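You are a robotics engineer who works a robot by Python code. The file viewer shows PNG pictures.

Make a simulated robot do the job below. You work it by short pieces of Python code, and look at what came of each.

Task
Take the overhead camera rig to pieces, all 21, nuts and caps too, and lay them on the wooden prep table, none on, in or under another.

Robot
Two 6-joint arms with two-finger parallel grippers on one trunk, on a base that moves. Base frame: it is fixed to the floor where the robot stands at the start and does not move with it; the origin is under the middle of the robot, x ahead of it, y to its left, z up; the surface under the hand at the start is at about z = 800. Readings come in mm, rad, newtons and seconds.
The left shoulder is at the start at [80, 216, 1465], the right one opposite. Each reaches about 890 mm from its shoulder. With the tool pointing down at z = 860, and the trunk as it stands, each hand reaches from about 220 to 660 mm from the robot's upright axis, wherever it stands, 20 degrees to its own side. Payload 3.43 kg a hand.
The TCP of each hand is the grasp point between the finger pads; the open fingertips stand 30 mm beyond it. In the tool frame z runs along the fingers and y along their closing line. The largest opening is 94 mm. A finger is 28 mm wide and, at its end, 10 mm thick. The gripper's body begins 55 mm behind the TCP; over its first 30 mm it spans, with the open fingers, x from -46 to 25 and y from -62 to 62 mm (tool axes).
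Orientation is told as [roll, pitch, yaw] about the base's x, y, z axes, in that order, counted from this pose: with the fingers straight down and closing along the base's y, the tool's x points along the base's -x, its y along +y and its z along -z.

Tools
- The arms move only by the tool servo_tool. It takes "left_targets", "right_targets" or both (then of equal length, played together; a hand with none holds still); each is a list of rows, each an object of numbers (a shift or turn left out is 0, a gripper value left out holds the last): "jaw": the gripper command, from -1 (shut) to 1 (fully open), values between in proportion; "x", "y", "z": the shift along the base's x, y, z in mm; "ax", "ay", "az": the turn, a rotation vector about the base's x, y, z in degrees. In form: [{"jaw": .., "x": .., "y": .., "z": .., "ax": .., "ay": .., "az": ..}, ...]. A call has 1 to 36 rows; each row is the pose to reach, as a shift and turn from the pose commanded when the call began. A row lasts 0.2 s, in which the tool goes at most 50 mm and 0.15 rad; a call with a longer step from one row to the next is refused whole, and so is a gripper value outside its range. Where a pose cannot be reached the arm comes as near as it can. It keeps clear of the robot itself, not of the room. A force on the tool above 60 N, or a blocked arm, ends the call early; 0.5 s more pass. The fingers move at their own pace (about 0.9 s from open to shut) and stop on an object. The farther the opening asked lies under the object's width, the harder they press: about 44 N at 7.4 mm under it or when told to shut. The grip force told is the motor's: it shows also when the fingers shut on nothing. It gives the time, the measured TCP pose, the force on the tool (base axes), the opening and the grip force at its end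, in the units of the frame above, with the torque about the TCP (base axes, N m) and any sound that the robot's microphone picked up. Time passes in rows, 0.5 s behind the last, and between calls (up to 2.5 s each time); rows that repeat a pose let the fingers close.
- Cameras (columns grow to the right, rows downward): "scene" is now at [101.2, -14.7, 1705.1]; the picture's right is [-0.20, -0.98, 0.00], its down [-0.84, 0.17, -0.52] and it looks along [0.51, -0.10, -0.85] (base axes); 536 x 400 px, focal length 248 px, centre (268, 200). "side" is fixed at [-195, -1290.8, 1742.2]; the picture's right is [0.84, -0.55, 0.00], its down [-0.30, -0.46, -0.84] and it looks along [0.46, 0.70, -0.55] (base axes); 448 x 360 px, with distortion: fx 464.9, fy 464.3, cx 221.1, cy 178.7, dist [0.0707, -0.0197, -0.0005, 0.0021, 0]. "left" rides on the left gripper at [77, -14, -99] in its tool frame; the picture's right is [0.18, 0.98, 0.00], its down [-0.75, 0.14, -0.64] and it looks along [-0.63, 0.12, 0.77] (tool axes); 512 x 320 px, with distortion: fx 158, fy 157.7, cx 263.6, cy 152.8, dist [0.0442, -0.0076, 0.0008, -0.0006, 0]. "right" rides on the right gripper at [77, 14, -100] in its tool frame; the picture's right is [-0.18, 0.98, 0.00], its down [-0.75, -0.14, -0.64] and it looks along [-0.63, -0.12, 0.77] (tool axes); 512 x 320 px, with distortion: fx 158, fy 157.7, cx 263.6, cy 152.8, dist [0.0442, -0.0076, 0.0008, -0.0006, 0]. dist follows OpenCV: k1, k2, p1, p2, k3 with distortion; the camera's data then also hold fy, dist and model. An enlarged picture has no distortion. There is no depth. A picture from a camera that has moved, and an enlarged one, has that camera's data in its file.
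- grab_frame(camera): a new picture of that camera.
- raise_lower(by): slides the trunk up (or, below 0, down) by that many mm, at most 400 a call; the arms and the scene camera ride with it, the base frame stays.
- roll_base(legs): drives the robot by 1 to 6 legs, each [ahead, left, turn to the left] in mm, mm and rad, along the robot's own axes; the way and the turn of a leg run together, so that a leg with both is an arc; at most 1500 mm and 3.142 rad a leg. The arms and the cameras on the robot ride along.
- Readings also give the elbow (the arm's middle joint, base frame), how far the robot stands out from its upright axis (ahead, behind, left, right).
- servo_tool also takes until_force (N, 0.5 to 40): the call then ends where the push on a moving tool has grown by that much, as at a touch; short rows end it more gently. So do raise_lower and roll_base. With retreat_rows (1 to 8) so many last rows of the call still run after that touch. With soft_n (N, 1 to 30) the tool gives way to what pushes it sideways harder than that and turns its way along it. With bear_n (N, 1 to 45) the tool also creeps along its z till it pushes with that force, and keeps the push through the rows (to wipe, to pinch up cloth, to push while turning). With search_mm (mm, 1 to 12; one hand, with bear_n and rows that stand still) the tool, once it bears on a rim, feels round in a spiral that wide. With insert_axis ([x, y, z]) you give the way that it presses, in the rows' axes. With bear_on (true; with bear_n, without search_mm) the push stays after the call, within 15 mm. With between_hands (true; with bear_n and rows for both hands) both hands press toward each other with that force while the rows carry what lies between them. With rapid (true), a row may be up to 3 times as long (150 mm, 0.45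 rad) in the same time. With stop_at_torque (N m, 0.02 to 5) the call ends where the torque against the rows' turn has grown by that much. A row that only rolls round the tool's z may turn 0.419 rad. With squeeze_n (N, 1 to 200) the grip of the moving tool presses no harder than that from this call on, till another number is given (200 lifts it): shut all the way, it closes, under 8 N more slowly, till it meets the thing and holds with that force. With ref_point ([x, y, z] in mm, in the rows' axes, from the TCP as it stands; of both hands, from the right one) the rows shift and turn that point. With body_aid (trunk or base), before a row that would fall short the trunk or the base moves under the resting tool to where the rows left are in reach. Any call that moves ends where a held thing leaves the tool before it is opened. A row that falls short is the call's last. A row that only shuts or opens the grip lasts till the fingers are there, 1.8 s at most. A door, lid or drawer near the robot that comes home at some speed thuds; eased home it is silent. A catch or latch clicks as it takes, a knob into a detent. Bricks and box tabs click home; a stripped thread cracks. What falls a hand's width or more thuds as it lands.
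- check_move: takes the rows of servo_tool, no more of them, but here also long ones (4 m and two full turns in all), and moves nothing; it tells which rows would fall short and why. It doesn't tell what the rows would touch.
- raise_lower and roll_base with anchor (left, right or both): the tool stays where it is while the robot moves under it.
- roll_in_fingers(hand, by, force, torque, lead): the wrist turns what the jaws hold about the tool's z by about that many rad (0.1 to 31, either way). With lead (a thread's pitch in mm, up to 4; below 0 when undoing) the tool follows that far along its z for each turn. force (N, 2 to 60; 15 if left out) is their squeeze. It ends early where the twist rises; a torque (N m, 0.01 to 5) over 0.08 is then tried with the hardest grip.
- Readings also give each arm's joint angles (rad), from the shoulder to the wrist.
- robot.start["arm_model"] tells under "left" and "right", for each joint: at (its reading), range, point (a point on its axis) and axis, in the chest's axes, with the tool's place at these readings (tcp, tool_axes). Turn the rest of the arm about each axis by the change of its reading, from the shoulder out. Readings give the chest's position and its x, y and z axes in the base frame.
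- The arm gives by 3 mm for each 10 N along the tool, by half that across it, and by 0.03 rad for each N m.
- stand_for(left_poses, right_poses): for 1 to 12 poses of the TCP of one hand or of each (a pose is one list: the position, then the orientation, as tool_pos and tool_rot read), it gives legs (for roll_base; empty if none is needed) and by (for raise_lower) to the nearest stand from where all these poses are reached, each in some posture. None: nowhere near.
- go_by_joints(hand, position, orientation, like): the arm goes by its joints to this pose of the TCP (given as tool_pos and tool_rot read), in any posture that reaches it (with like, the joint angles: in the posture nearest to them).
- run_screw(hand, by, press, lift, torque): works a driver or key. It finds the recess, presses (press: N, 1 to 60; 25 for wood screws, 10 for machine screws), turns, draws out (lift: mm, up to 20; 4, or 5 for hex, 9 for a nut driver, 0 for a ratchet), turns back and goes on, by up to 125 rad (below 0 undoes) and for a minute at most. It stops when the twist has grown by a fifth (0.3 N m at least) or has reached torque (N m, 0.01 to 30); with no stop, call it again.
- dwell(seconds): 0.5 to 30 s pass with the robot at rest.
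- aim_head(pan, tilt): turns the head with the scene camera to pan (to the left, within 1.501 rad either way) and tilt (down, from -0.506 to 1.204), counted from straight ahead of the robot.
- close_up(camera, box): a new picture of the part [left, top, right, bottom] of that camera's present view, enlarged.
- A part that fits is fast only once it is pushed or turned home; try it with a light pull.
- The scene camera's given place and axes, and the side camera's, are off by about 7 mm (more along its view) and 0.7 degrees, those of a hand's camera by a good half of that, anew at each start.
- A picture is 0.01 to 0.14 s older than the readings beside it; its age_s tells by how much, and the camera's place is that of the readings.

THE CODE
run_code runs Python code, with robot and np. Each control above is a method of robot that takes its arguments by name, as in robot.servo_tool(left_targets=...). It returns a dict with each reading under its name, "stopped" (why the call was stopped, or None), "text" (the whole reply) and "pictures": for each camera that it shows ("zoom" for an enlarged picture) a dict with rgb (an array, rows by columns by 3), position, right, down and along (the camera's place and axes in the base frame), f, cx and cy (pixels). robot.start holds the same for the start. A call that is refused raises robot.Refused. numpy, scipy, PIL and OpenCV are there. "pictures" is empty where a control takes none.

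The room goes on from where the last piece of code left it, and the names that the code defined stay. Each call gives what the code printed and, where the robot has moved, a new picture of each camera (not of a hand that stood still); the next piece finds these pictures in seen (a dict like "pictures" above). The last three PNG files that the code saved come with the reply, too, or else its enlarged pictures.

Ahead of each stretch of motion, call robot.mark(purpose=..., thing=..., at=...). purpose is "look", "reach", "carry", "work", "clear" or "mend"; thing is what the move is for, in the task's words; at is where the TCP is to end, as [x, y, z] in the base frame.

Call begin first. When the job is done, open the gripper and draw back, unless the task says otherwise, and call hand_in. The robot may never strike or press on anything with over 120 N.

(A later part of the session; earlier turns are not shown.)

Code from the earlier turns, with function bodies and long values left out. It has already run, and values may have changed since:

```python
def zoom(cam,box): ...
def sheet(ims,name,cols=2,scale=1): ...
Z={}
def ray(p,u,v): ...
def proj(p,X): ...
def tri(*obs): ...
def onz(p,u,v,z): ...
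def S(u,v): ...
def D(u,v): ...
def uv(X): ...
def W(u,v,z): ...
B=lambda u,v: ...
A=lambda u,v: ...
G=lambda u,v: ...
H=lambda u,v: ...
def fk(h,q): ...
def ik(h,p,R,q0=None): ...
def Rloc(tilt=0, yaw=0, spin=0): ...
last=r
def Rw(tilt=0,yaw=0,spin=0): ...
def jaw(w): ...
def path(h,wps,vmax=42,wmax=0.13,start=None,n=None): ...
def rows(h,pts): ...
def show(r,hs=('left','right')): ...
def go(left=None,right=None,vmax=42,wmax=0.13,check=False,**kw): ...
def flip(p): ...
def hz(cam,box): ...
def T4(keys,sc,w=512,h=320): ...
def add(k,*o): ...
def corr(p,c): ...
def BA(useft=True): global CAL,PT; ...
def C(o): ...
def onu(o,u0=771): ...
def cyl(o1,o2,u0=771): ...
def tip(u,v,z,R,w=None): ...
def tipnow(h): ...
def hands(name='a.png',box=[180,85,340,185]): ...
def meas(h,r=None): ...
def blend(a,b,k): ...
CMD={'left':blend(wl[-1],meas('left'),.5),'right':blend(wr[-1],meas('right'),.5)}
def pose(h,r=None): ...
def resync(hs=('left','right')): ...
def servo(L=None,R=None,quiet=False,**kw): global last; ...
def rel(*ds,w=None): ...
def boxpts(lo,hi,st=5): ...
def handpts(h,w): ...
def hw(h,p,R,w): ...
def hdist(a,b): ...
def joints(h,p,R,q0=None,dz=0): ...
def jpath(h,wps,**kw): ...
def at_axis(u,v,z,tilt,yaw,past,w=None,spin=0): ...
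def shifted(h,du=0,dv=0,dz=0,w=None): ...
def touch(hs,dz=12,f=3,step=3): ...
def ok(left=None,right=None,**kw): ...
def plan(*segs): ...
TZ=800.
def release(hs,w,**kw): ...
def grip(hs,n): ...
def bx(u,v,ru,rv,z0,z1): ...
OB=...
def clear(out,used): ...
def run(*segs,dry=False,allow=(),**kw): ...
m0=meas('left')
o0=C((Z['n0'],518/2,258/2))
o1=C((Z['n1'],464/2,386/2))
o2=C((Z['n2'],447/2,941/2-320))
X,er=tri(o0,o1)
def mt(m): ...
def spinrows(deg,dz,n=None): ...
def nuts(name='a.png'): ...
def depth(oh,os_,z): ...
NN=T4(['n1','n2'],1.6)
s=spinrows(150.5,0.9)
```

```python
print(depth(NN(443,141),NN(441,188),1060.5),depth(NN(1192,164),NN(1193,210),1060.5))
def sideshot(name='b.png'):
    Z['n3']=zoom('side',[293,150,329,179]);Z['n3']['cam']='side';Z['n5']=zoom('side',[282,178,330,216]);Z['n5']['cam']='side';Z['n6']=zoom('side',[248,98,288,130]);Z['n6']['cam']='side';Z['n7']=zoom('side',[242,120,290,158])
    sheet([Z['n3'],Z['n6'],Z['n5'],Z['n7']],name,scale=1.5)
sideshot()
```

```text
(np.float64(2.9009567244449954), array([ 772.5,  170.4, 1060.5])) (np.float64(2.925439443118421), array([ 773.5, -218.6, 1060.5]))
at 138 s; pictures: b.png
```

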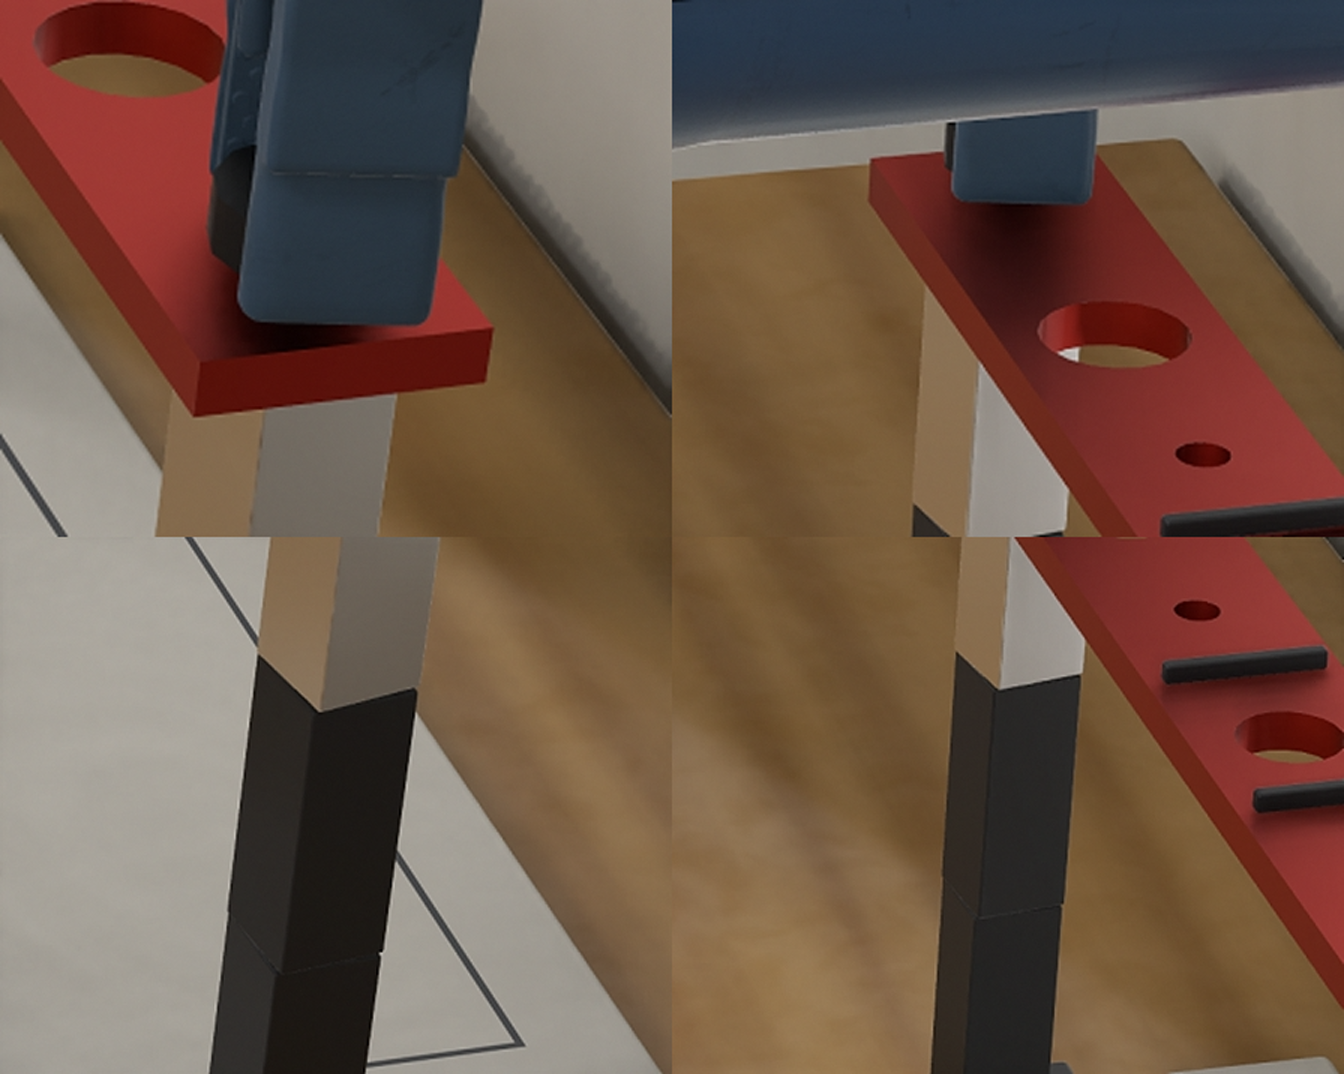

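```python
def stroke(hs=('left','right'),dz0=0.,lead=1.0):
    n=14
    rs=[dict(jaw=jaw(37))]+[dict(az=-330*(i+1)/n,z=dz0*(i+1)/n) for i in range(n)]+[dict(az=-330,z=dz0,jaw=-1)]+[dict(az=-330+330*(i+1)/n,z=dz0+lead*330/360*(i+1)/n) for i in range(n)]
    t=robot.check_move(**{h+'_targets':rs for h in hs})['text']
    assert 'every row' in t,t
    return servo(rs if 'left' in hs else None,rs if 'right' in hs else None,squeeze_n=20)
def holes():
    return [hz('left',[236,110,284,140]),hz('right',[242,120,290,150])]
ims=[];NS=1
for k in range(2):
    stroke(dz0=-0.9 if k==0 else 0);NS+=1;ims+=holes()
    assert not last['stopped']
sheet(ims,'a.png',scale=1.6);sideshot()
```

```text
left uvz [ 773.9  171.2 1080.8] rpy [  0.   -0.3 165.2] F [-0.3 -1.   0.2] T [0.01 0.03 0.  ] w 28.4 g 16.6
right uvz [ 773.7 -219.  1081.3] rpy [  0.3   0.  164.6] F [-0.1 -0.7  3.4] T [-0.03  0.08 -0.01] w 28.4 g 17.0
    ['t: 146.3', "left joints allow a turn about the tool's z of: [5.934, 0.0]", "right joints allow a turn about the tool's z of: [5.76, 0.0]"] stopped: None chest z 1464.8
left uvz [ 774.4  171.2 1081.3] rpy [  0.1  -0.2 165. ] F [0.  0.4 0.8] T [ 0.02  0.01 -0.05] w 28.4 g 17.0
right uvz [ 774.9 -219.  1081.6] rpy [  0.2  -0.1 164.8] F [-0.2  0.5  0.9] T [-0.1   0.1  -0.01] w 28.4 g 16.2
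    ['t: 154.4', "left joints allow a turn about the tool's z of: [5.934, 0.0]", "right joints allow a turn about the tool's z of: [5.76, 0.0]"] stopped: None chest z 1464.8
at 154 s; pictures: scene, side, a.png, b.png
```

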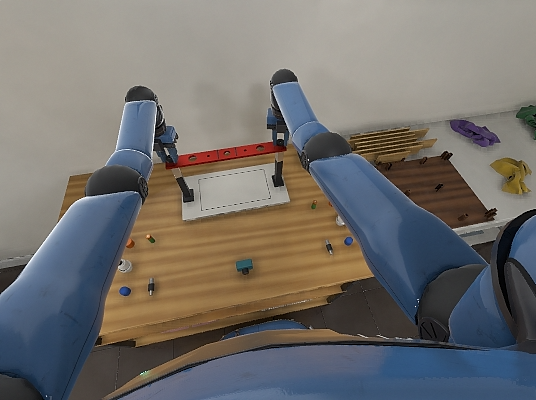

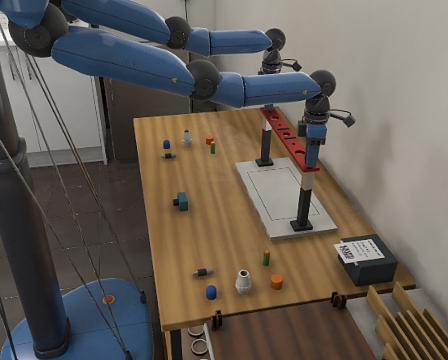

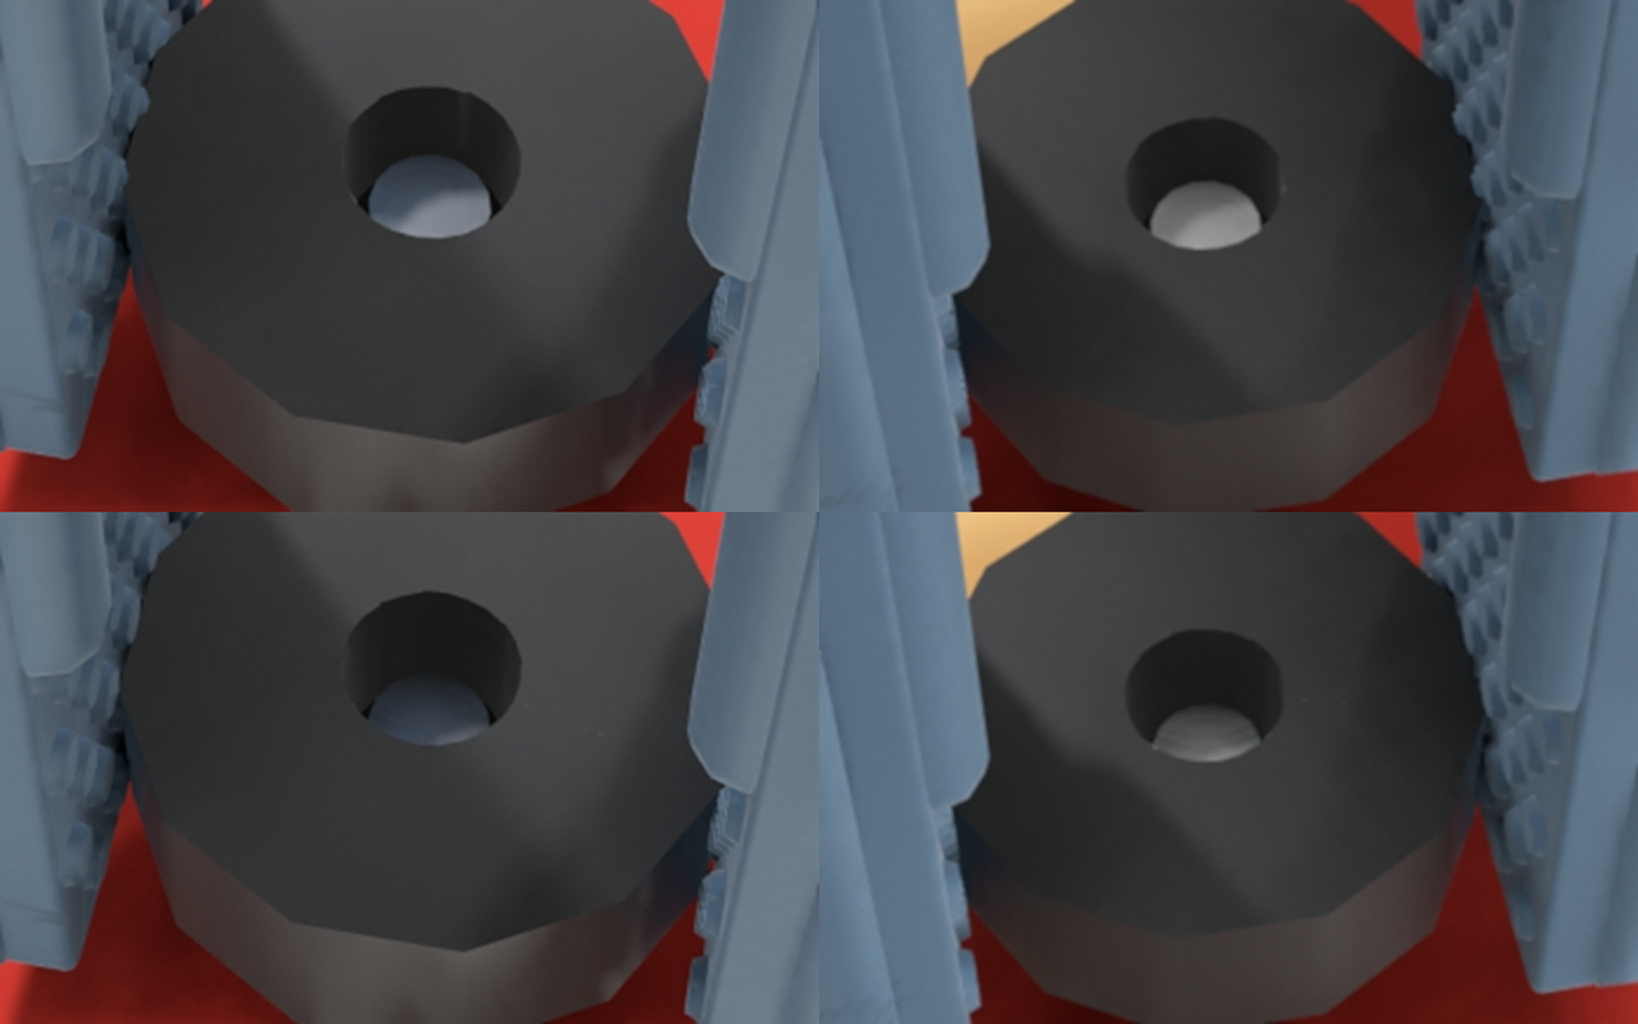

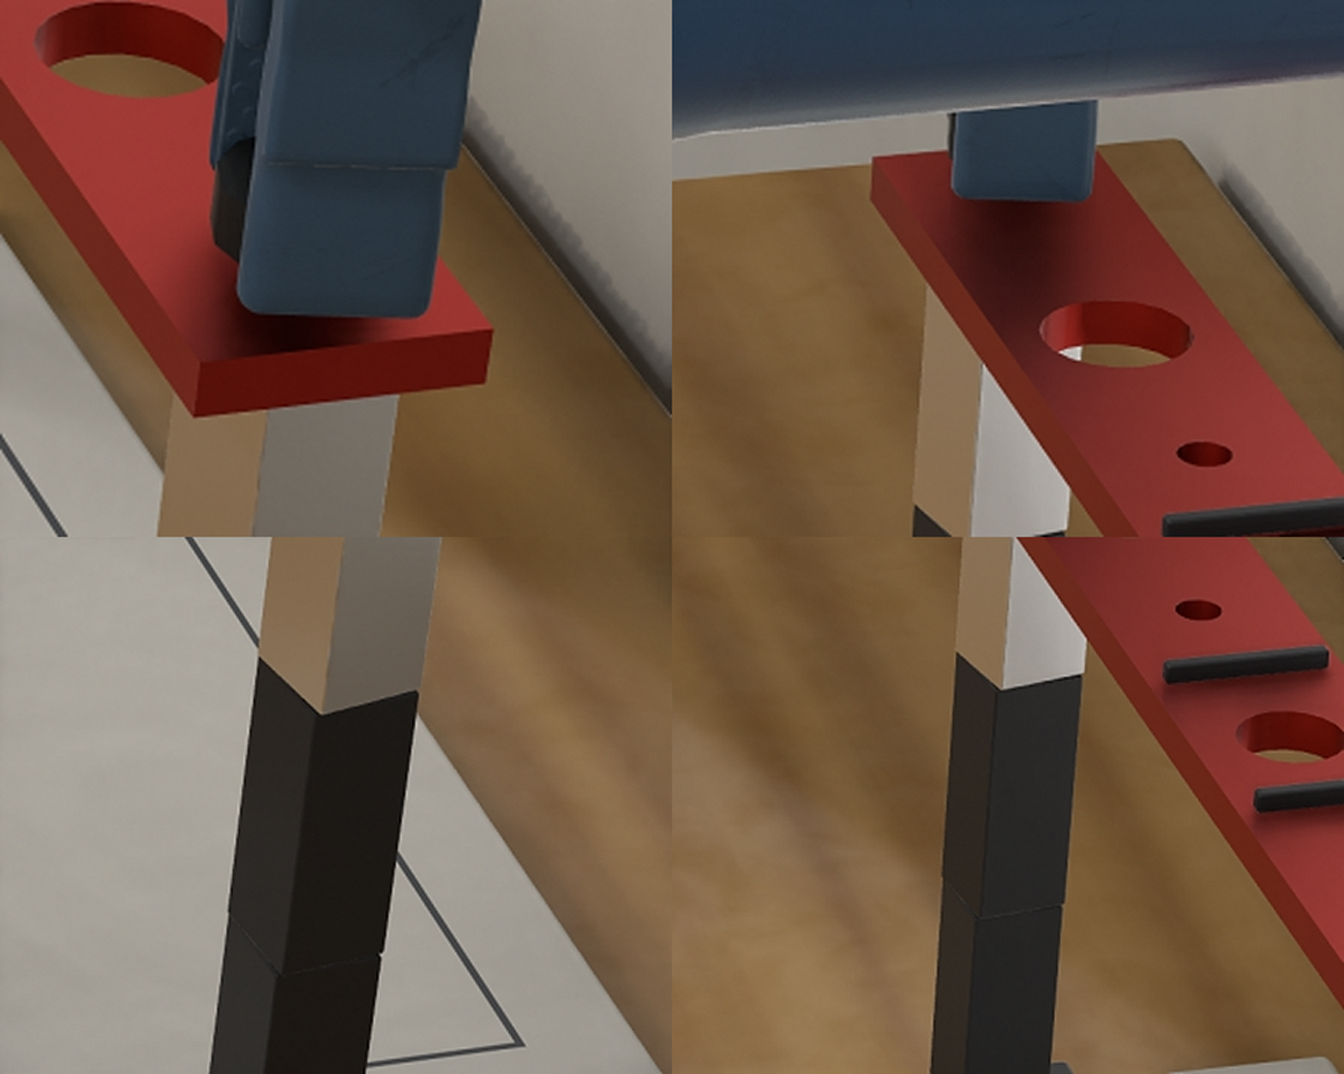

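```python
ims=[]
for k in range(3):
    stroke(lead=1.25);NS+=1;ims+=holes()
    assert not last['stopped']
sheet(ims,'a.png',scale=1.2);sideshot()
```

```text
left uvz [ 774.7  170.8 1083.3] rpy [  0.   -0.3 164.9] F [-0.5 -0.1 -0.9] T [ 0.02  0.02 -0.03] w 28.4 g 17.2
right uvz [ 775.5 -218.8 1081.7] rpy [  0.3  -0.1 164.8] F [0.  0.  2.1] T [-0.05  0.01  0.02] w 28.4 g 16.4
    ['t: 163.4', "left joints allow a turn about the tool's z of: [5.934, 0.0]", "right joints allow a turn about the tool's z of: [5.76, 0.0]"] stopped: None chest z 1465.2
left uvz [ 774.9  170.  1084.9] rpy [  0.2  -0.2 164.9] F [-0.   0.4 -0.3] T [ 0.01  0.04 -0.04] w 28.4 g 16.8
right uvz [ 775.7 -218.7 1083.2] rpy [  0.1   0.1 164.9] F [ 0.7 -0.1  0.8] T [0.   0.   0.02] w 28.4 g 17.1
    ['t: 171.7', "left joints allow a turn about the tool's z of: [5.934, 0.0]", "right joints allow a turn about the tool's z of: [5.76, 0.0]"] stopped: None chest z 1465.3
left uvz [ 774.4  169.9 1084.7] rpy [  0.   -0.1 164.8] F [ 0.6  0.6 -0.3] T [-0.02  0.05 -0.01] w 28.4 g 16.5
right uvz [ 775.7 -219.1 1085.6] rpy [  0.2  -0.1 164.8] F [-0.  -0.2 -0.1] T [ 0.01  0.   -0.01] w 28.4 g 16.7
    ['t: 180.4', "left joints allow a turn about the tool's z of: [5.934, 0.0]", "right joints allow a turn about the tool's z of: [5.76, 0.0]"] stopped: None chest z 1465.3
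at 180 s; pictures: scene, left, side, a.png, b.png
```

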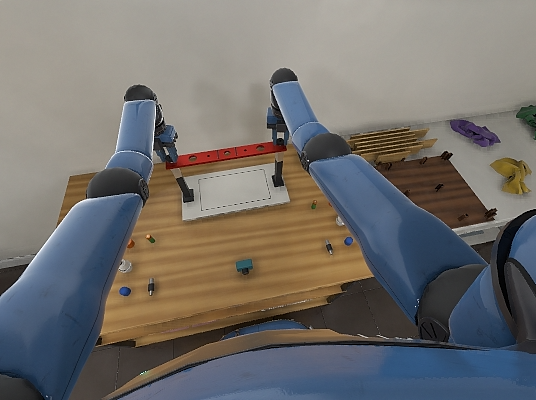

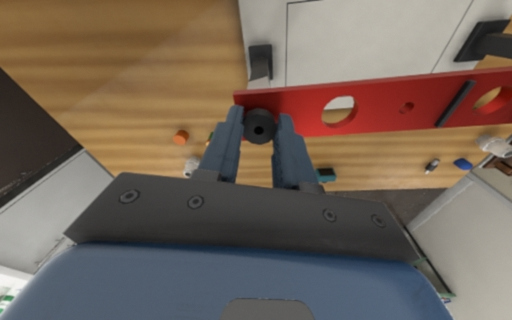

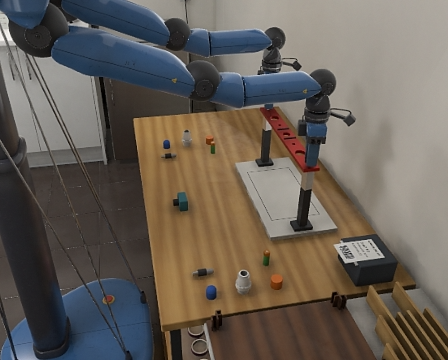

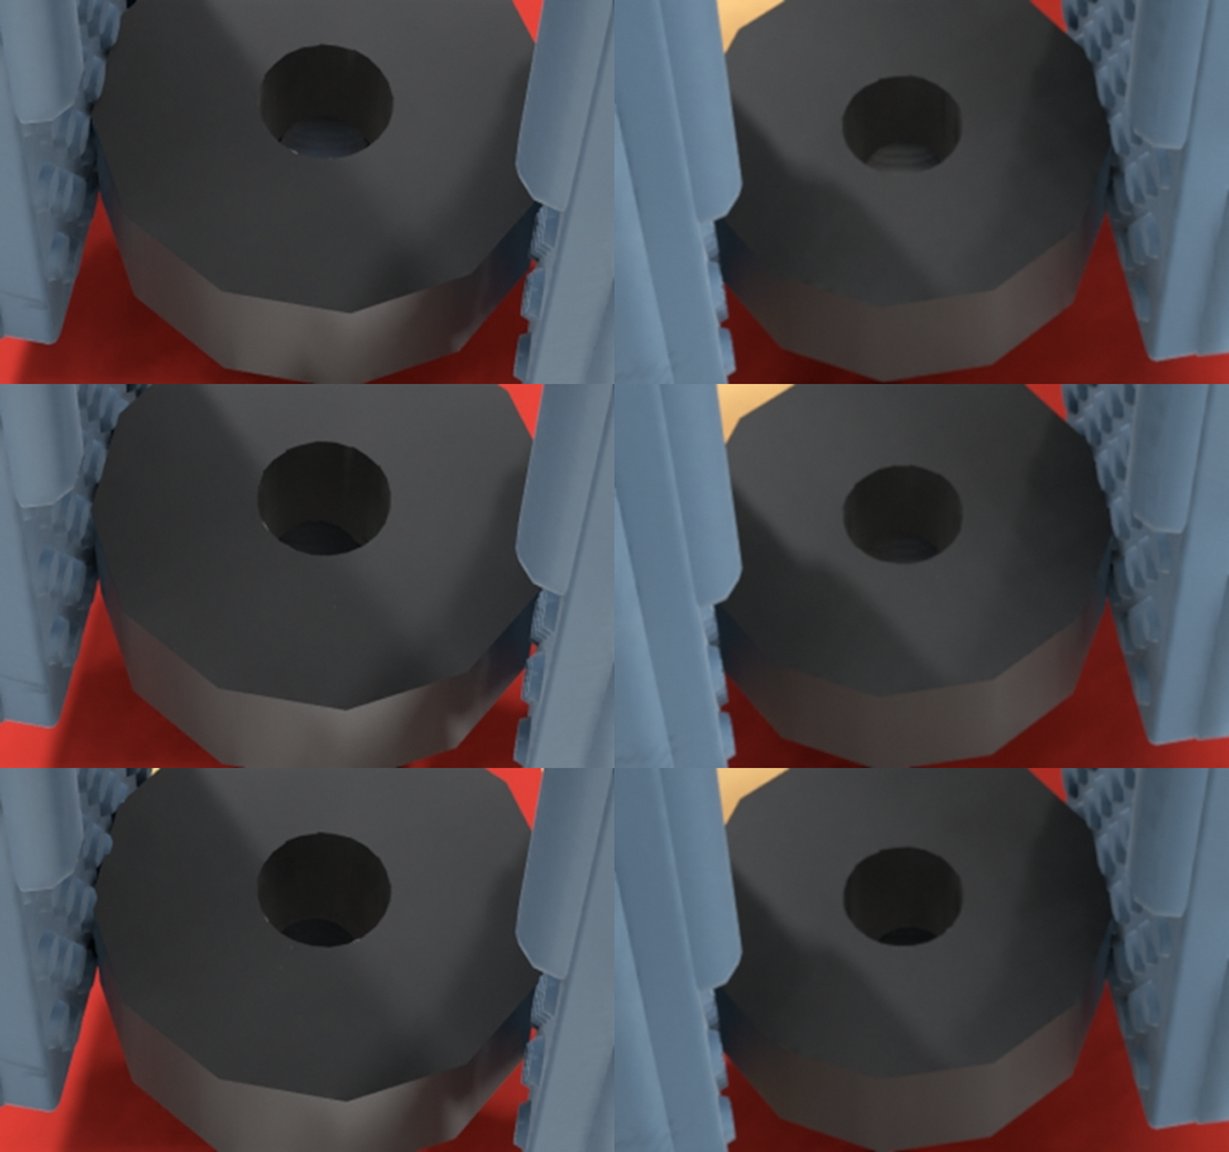

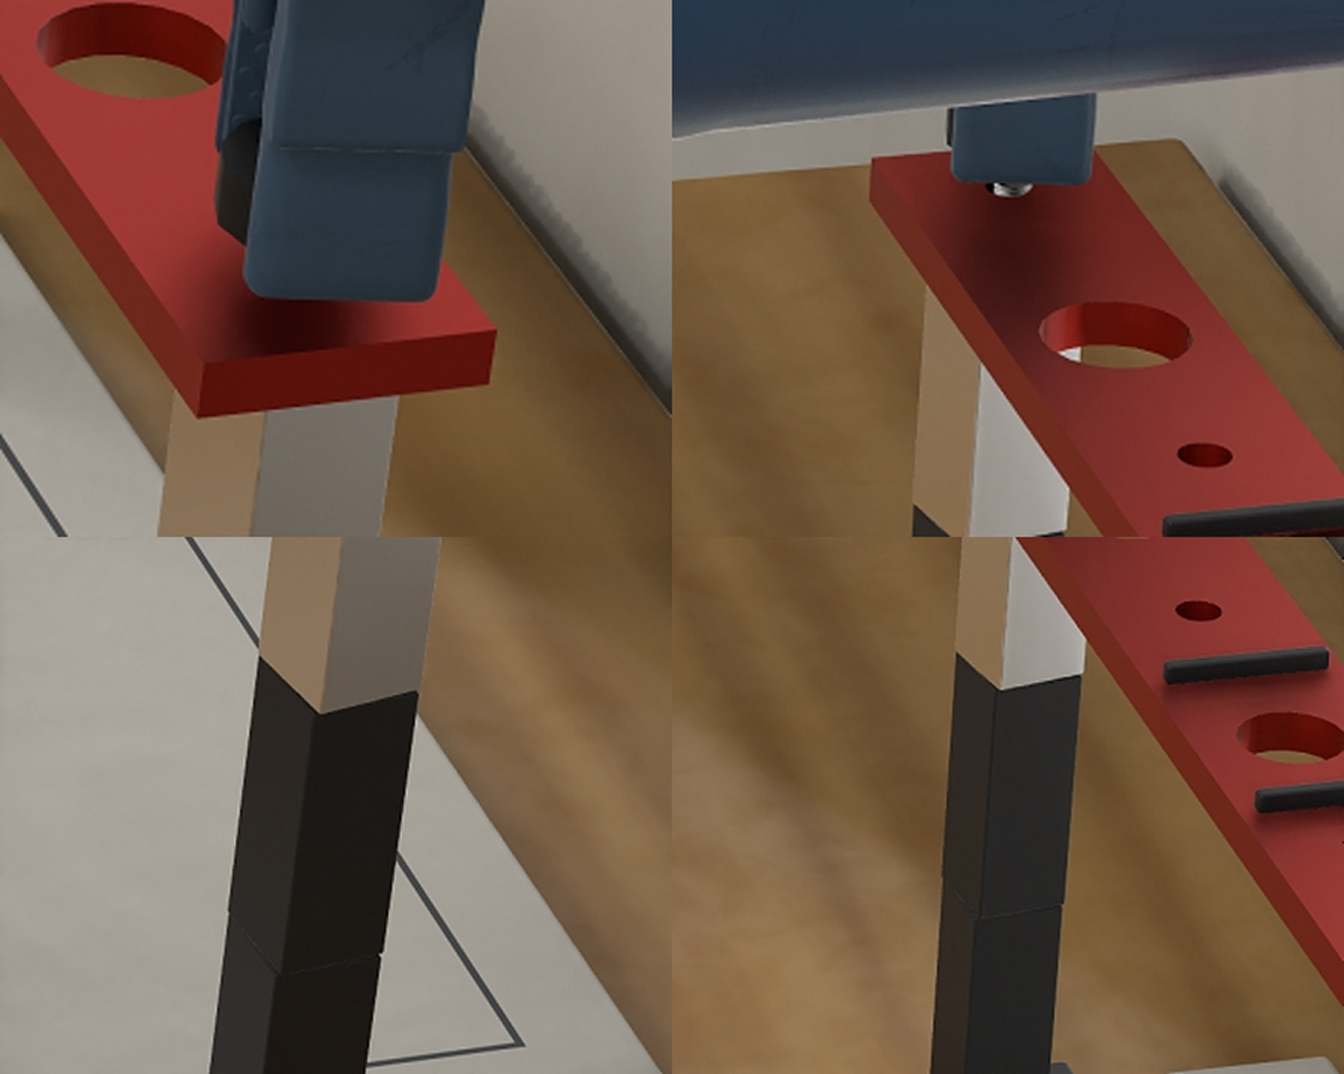

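```python
ims=[]
for k in range(3):
    stroke(lead=1.25,dz0=-0.5 if k==0 else 0);NS+=1;ims+=holes()
    assert not last['stopped'] and 'heard' not in last['text']
    assert 27.5<last['left_gripper_width']<30 and 27.5<last['right_gripper_width']<30
sheet(ims,'a.png',scale=1.2);sideshot()
```

```text
left uvz [ 775.1  170.  1084.8] rpy [ -0.1  -0.1 165. ] F [-0.2 -0.3 -0.7] T [ 0.   -0.06  0.03] w 28.4 g 16.3
right uvz [ 775.2 -219.8 1085.5] rpy [  0.2  -0.1 164.8] F [-0.3 -1.2 -0.2] T [-0.01 -0.03 -0.01] w 28.4 g 17.0
    ['t: 188.9', "left joints allow a turn about the tool's z of: [5.934, 0.0]", "right joints allow a turn about the tool's z of: [5.76, 0.0]"] stopped: None chest z 1465.3
left uvz [ 774.1  170.9 1086.1] rpy [ -0.1  -0.2 165. ] F [-0.4  0.5 -0.5] T [ 0.02  0.03 -0.03] w 28.4 g 16.5
right uvz [ 776.4 -218.8 1086.2] rpy [  0.1   0.1 165. ] F [-0.4  0.2 -0.3] T [ 0.01  0.01 -0.02] w 28.4 g 16.8
    ['t: 196.8', "left joints allow a turn about the tool's z of: [5.934, 0.0]", "right joints allow a turn about the tool's z of: [5.76, 0.0]"] stopped: None chest z 1465.3
left uvz [ 775.2  169.8 1088.4] rpy [  0.   -0.1 165.3] F [ 0.9 -0.6 -0.6] T [0.02 0.02 0.01] w 28.4 g 16.8
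right uvz [ 775.8 -218.7 1087.5] rpy [  0.    0.1 165.1] F [-0.5 -0.5 -0.5] T [0.02 0.02 0.02] w 28.4 g 16.7
    ['t: 204.9', "left joints allow a turn about the tool's z of: [5.934, 0.0]", "right joints allow a turn about the tool's z of: [5.76, 0.0]"] stopped: None chest z 1465.3
at 205 s; pictures: scene, right, left, side, a.png, b.png
```

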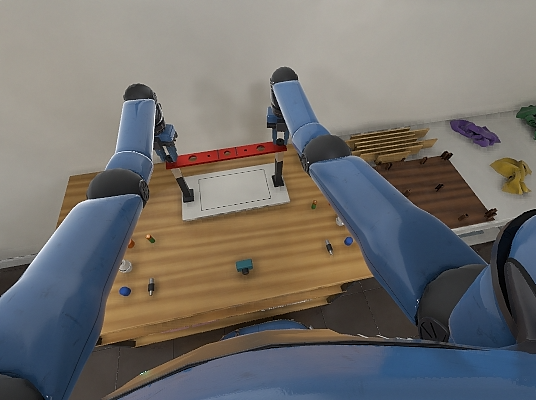

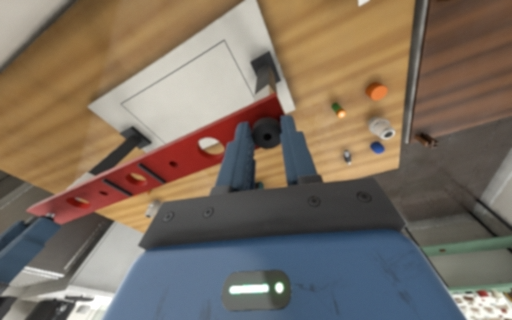

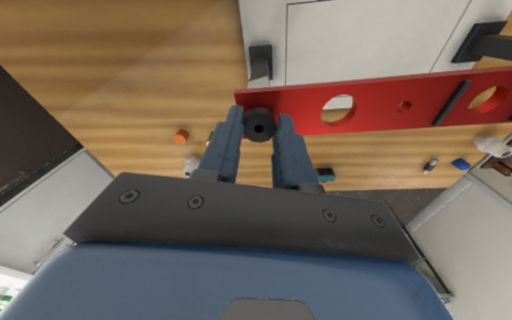

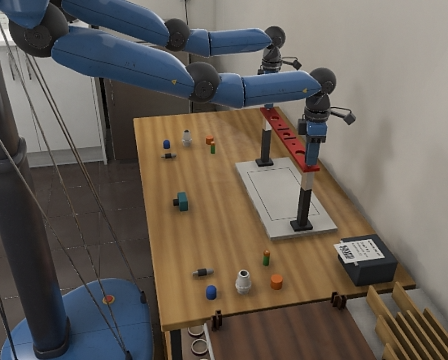

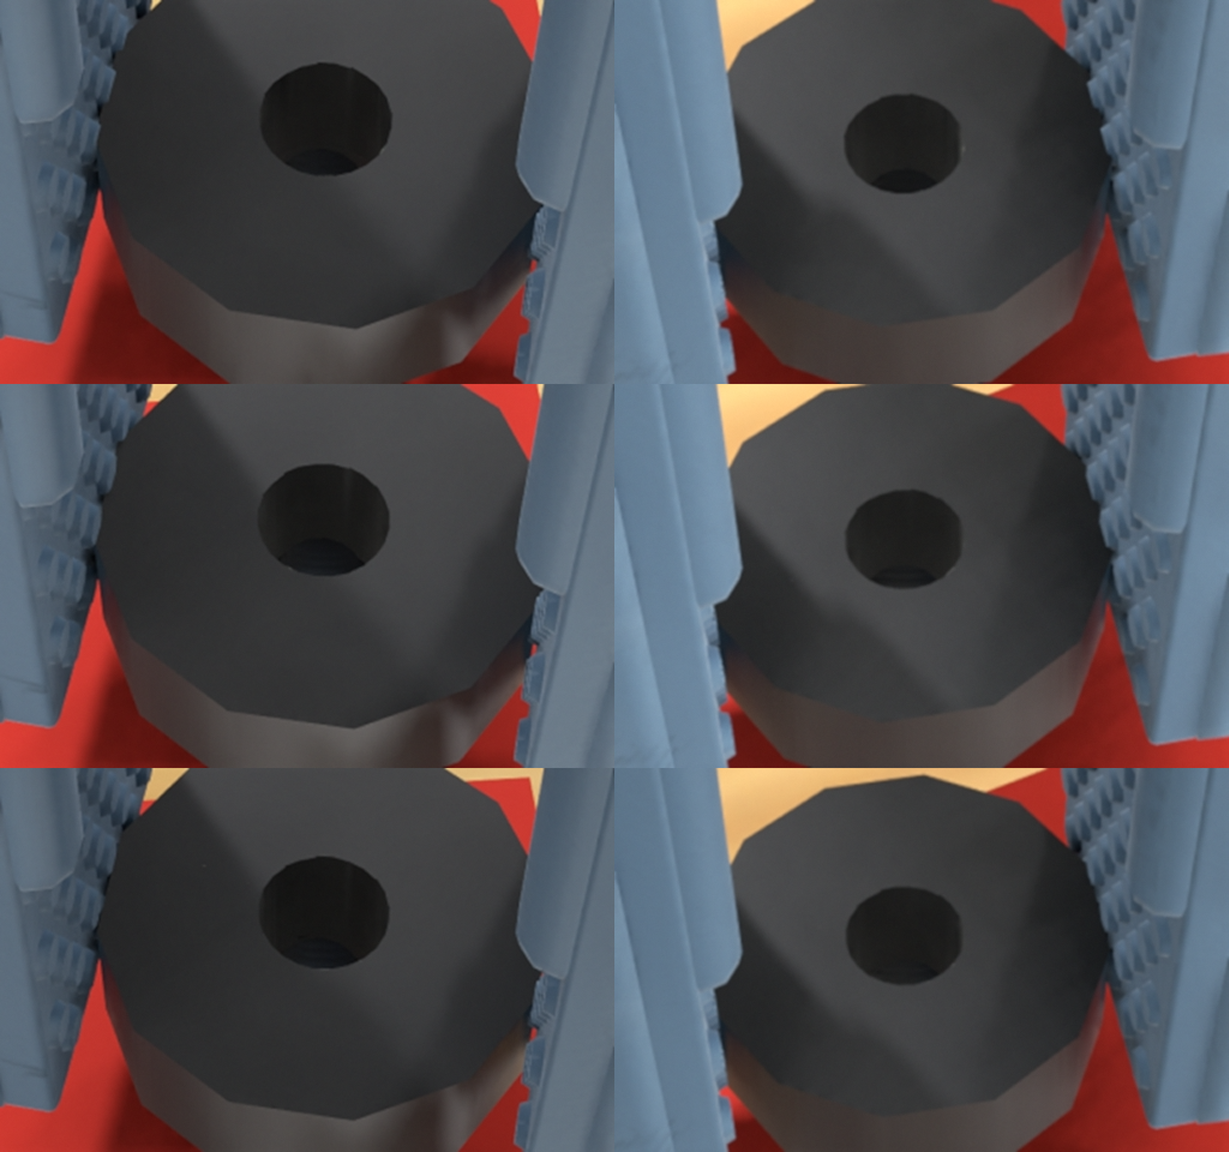

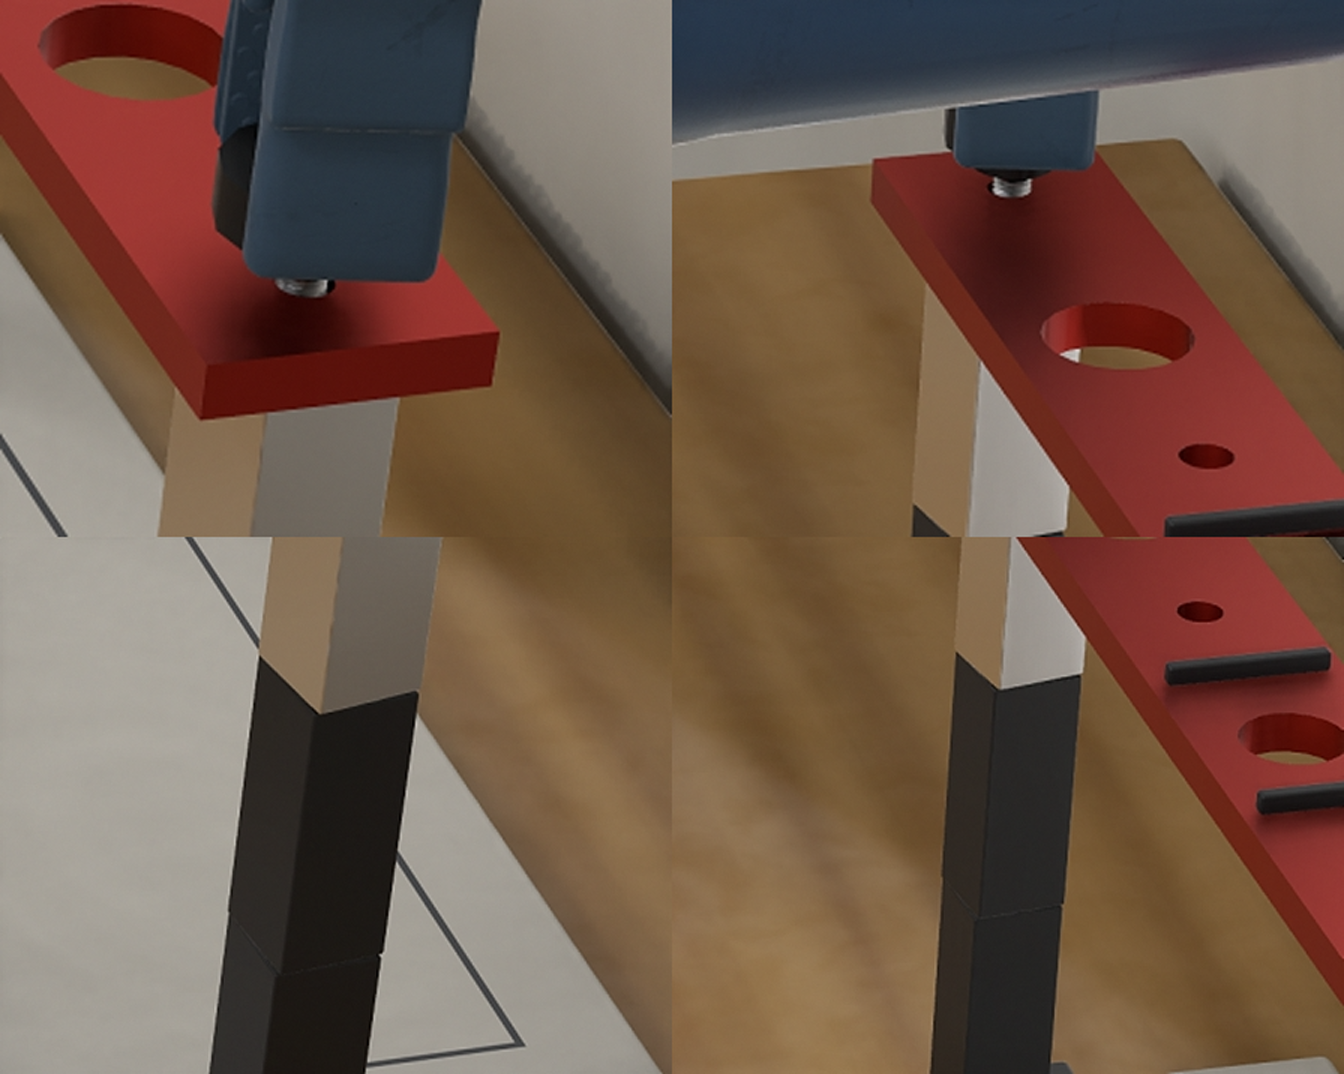

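```python
robot.mark(purpose='carry',thing='nuts',at=W(515,315,834).tolist())
up=rel(*[(0,0,z) for z in (4,9,14,18)])
servo(up,up,until_force=6)
sideshot()
```

```text
left uvz [ 773.9  169.4 1105. ] rpy [ -0.1  -0.1 164.9] F [-0.5  0.3  0.3] T [-0.   -0.02 -0.03] w 28.4 g 17.2
right uvz [ 773.6 -218.9 1106.6] rpy [  0.1  -0.1 165. ] F [0.5 0.2 0.3] T [-0.01 -0.03 -0.02] w 28.4 g 16.6
    ['t: 206.2', "left joints allow a turn about the tool's z of: [5.934, 0.0]", "right joints allow a turn about the tool's z of: [5.76, 0.0]"] stopped: None chest z 1465.3
at 206 s; pictures: scene, right, left, side, b.png
```

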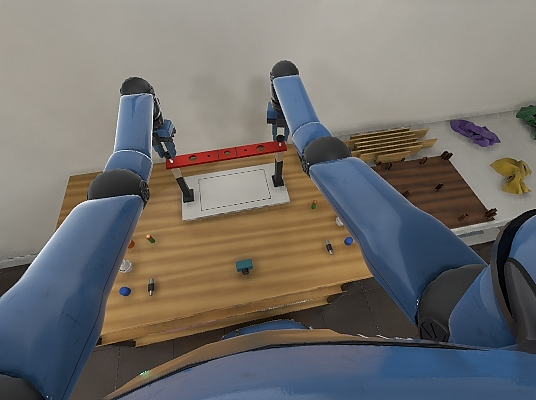

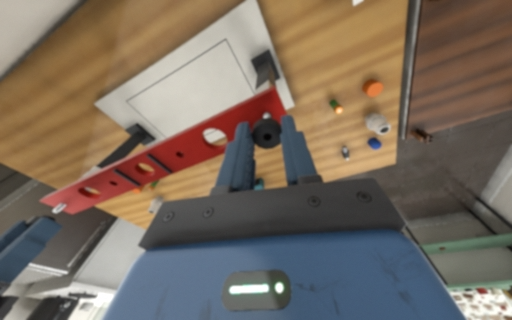

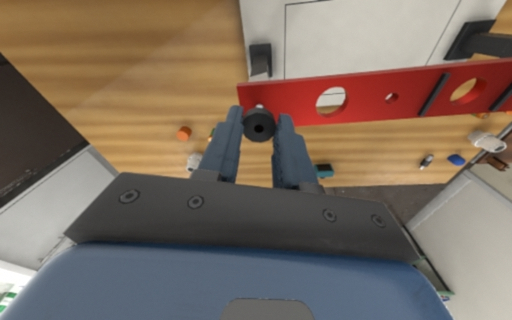

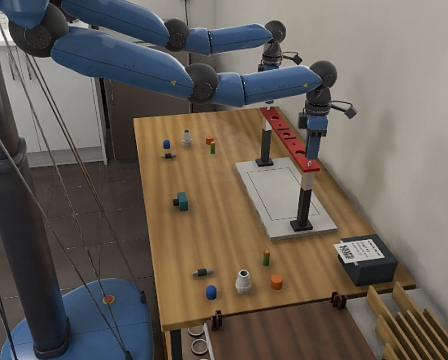

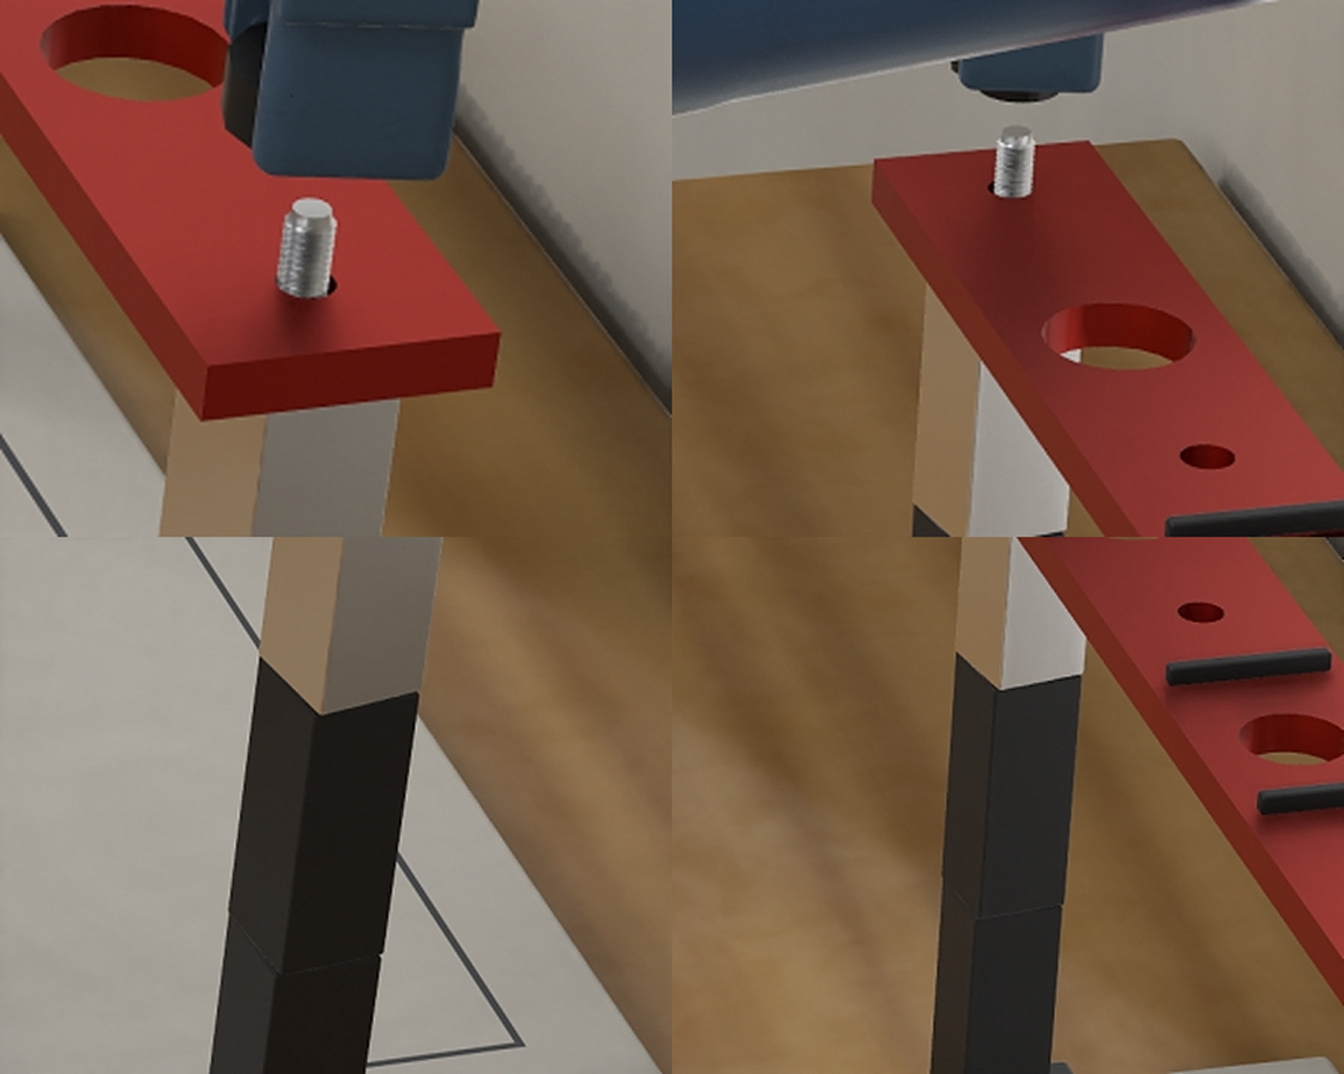

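```python
OB['nutL']=bx(773,169.8,5,5,1044,1058);OB['nutR']=bx(773,-218.8,5,5,1044,1058)
wl=[tip(735,190,1068,Rw(0,0,158)),tip(560,290,920,Rw(0,0,110)),tip(517,315,845,Rw(0,0,92))]
wr=[tip(735,-236,1068,Rw(0,0,158)),tip(570,-320,920,Rw(0,0,110)),tip(532,-340,845,Rw(0,0,92))]
run((wl,wr),([tip(516,316,TZ+13,Rw(0,0,90))],[tip(531,-340,TZ+13,Rw(0,0,90))],25))
touch(['left','right'],dz=10,step=2,f=2)
a=zoom('side',[215,248,251,277]);b=zoom('side',[176,140,208,166]);sheet([a,b],'b.png',scale=1.5)
nuts()
```

```text
near: {'r:nutR': 14.1, 'r:beam': 17.9, 'l:nutL': 15.8, 'l:beam': 22.8}
14 rows; every row is in reach ; hand gap 271 ; over table 13.0
left uvz [515.5 317.1 844. ] rpy [-0.1 -0.2 90.2] F [-0.1  0.2 -0.1] T [-0.02  0.05  0.  ] w 28.4 g 16.7
right uvz [ 531.9 -339.7  843.7] rpy [-0.2  0.2 90.2] F [-0.6 -0.2 -0.9] T [0.01 0.01 0.  ] w 28.4 g 16.6
    ['t: 210.2', "left joints allow a turn about the tool's z of: [4.189, -1.745]", "right joints allow a turn about the tool's z of: [4.712, -1.047]"] stopped: None chest z 1465.7
left uvz [516.  316.4 839.2] rpy [-0.1 -0.2 90.2] F [-0.5  0.3  0.5] T [ 0.03  0.01 -0.02] w 28.4 g 16.6
right uvz [ 532.  -339.9  838.7] rpy [-0.2  0.2 90.2] F [-0.2  0.8  0.1] T [0.02 0.02 0.  ] w 28.4 g 16.9
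    ['t: 211.5', "left joints allow a turn about the tool's z of: [4.189, -1.745]", "right joints allow a turn about the tool's z of: [4.712, -1.047]", "stopped in row 4 (right hand): the force on the tool changed by as much as was asked; the commanded pose now lies on the row's line, as far along as the tool got"] stopped: stopped in row 4 (right hand): the force on the tool changed by as much as was asked; the commanded pose now lies on the row's line, as far along as the tool got chest z 1465.7
tip left [516.  316.5 809.2]
tip right [ 532.1 -340.   808.7]
at 211 s; pictures: scene, right, left, side, b.png, a.png
```

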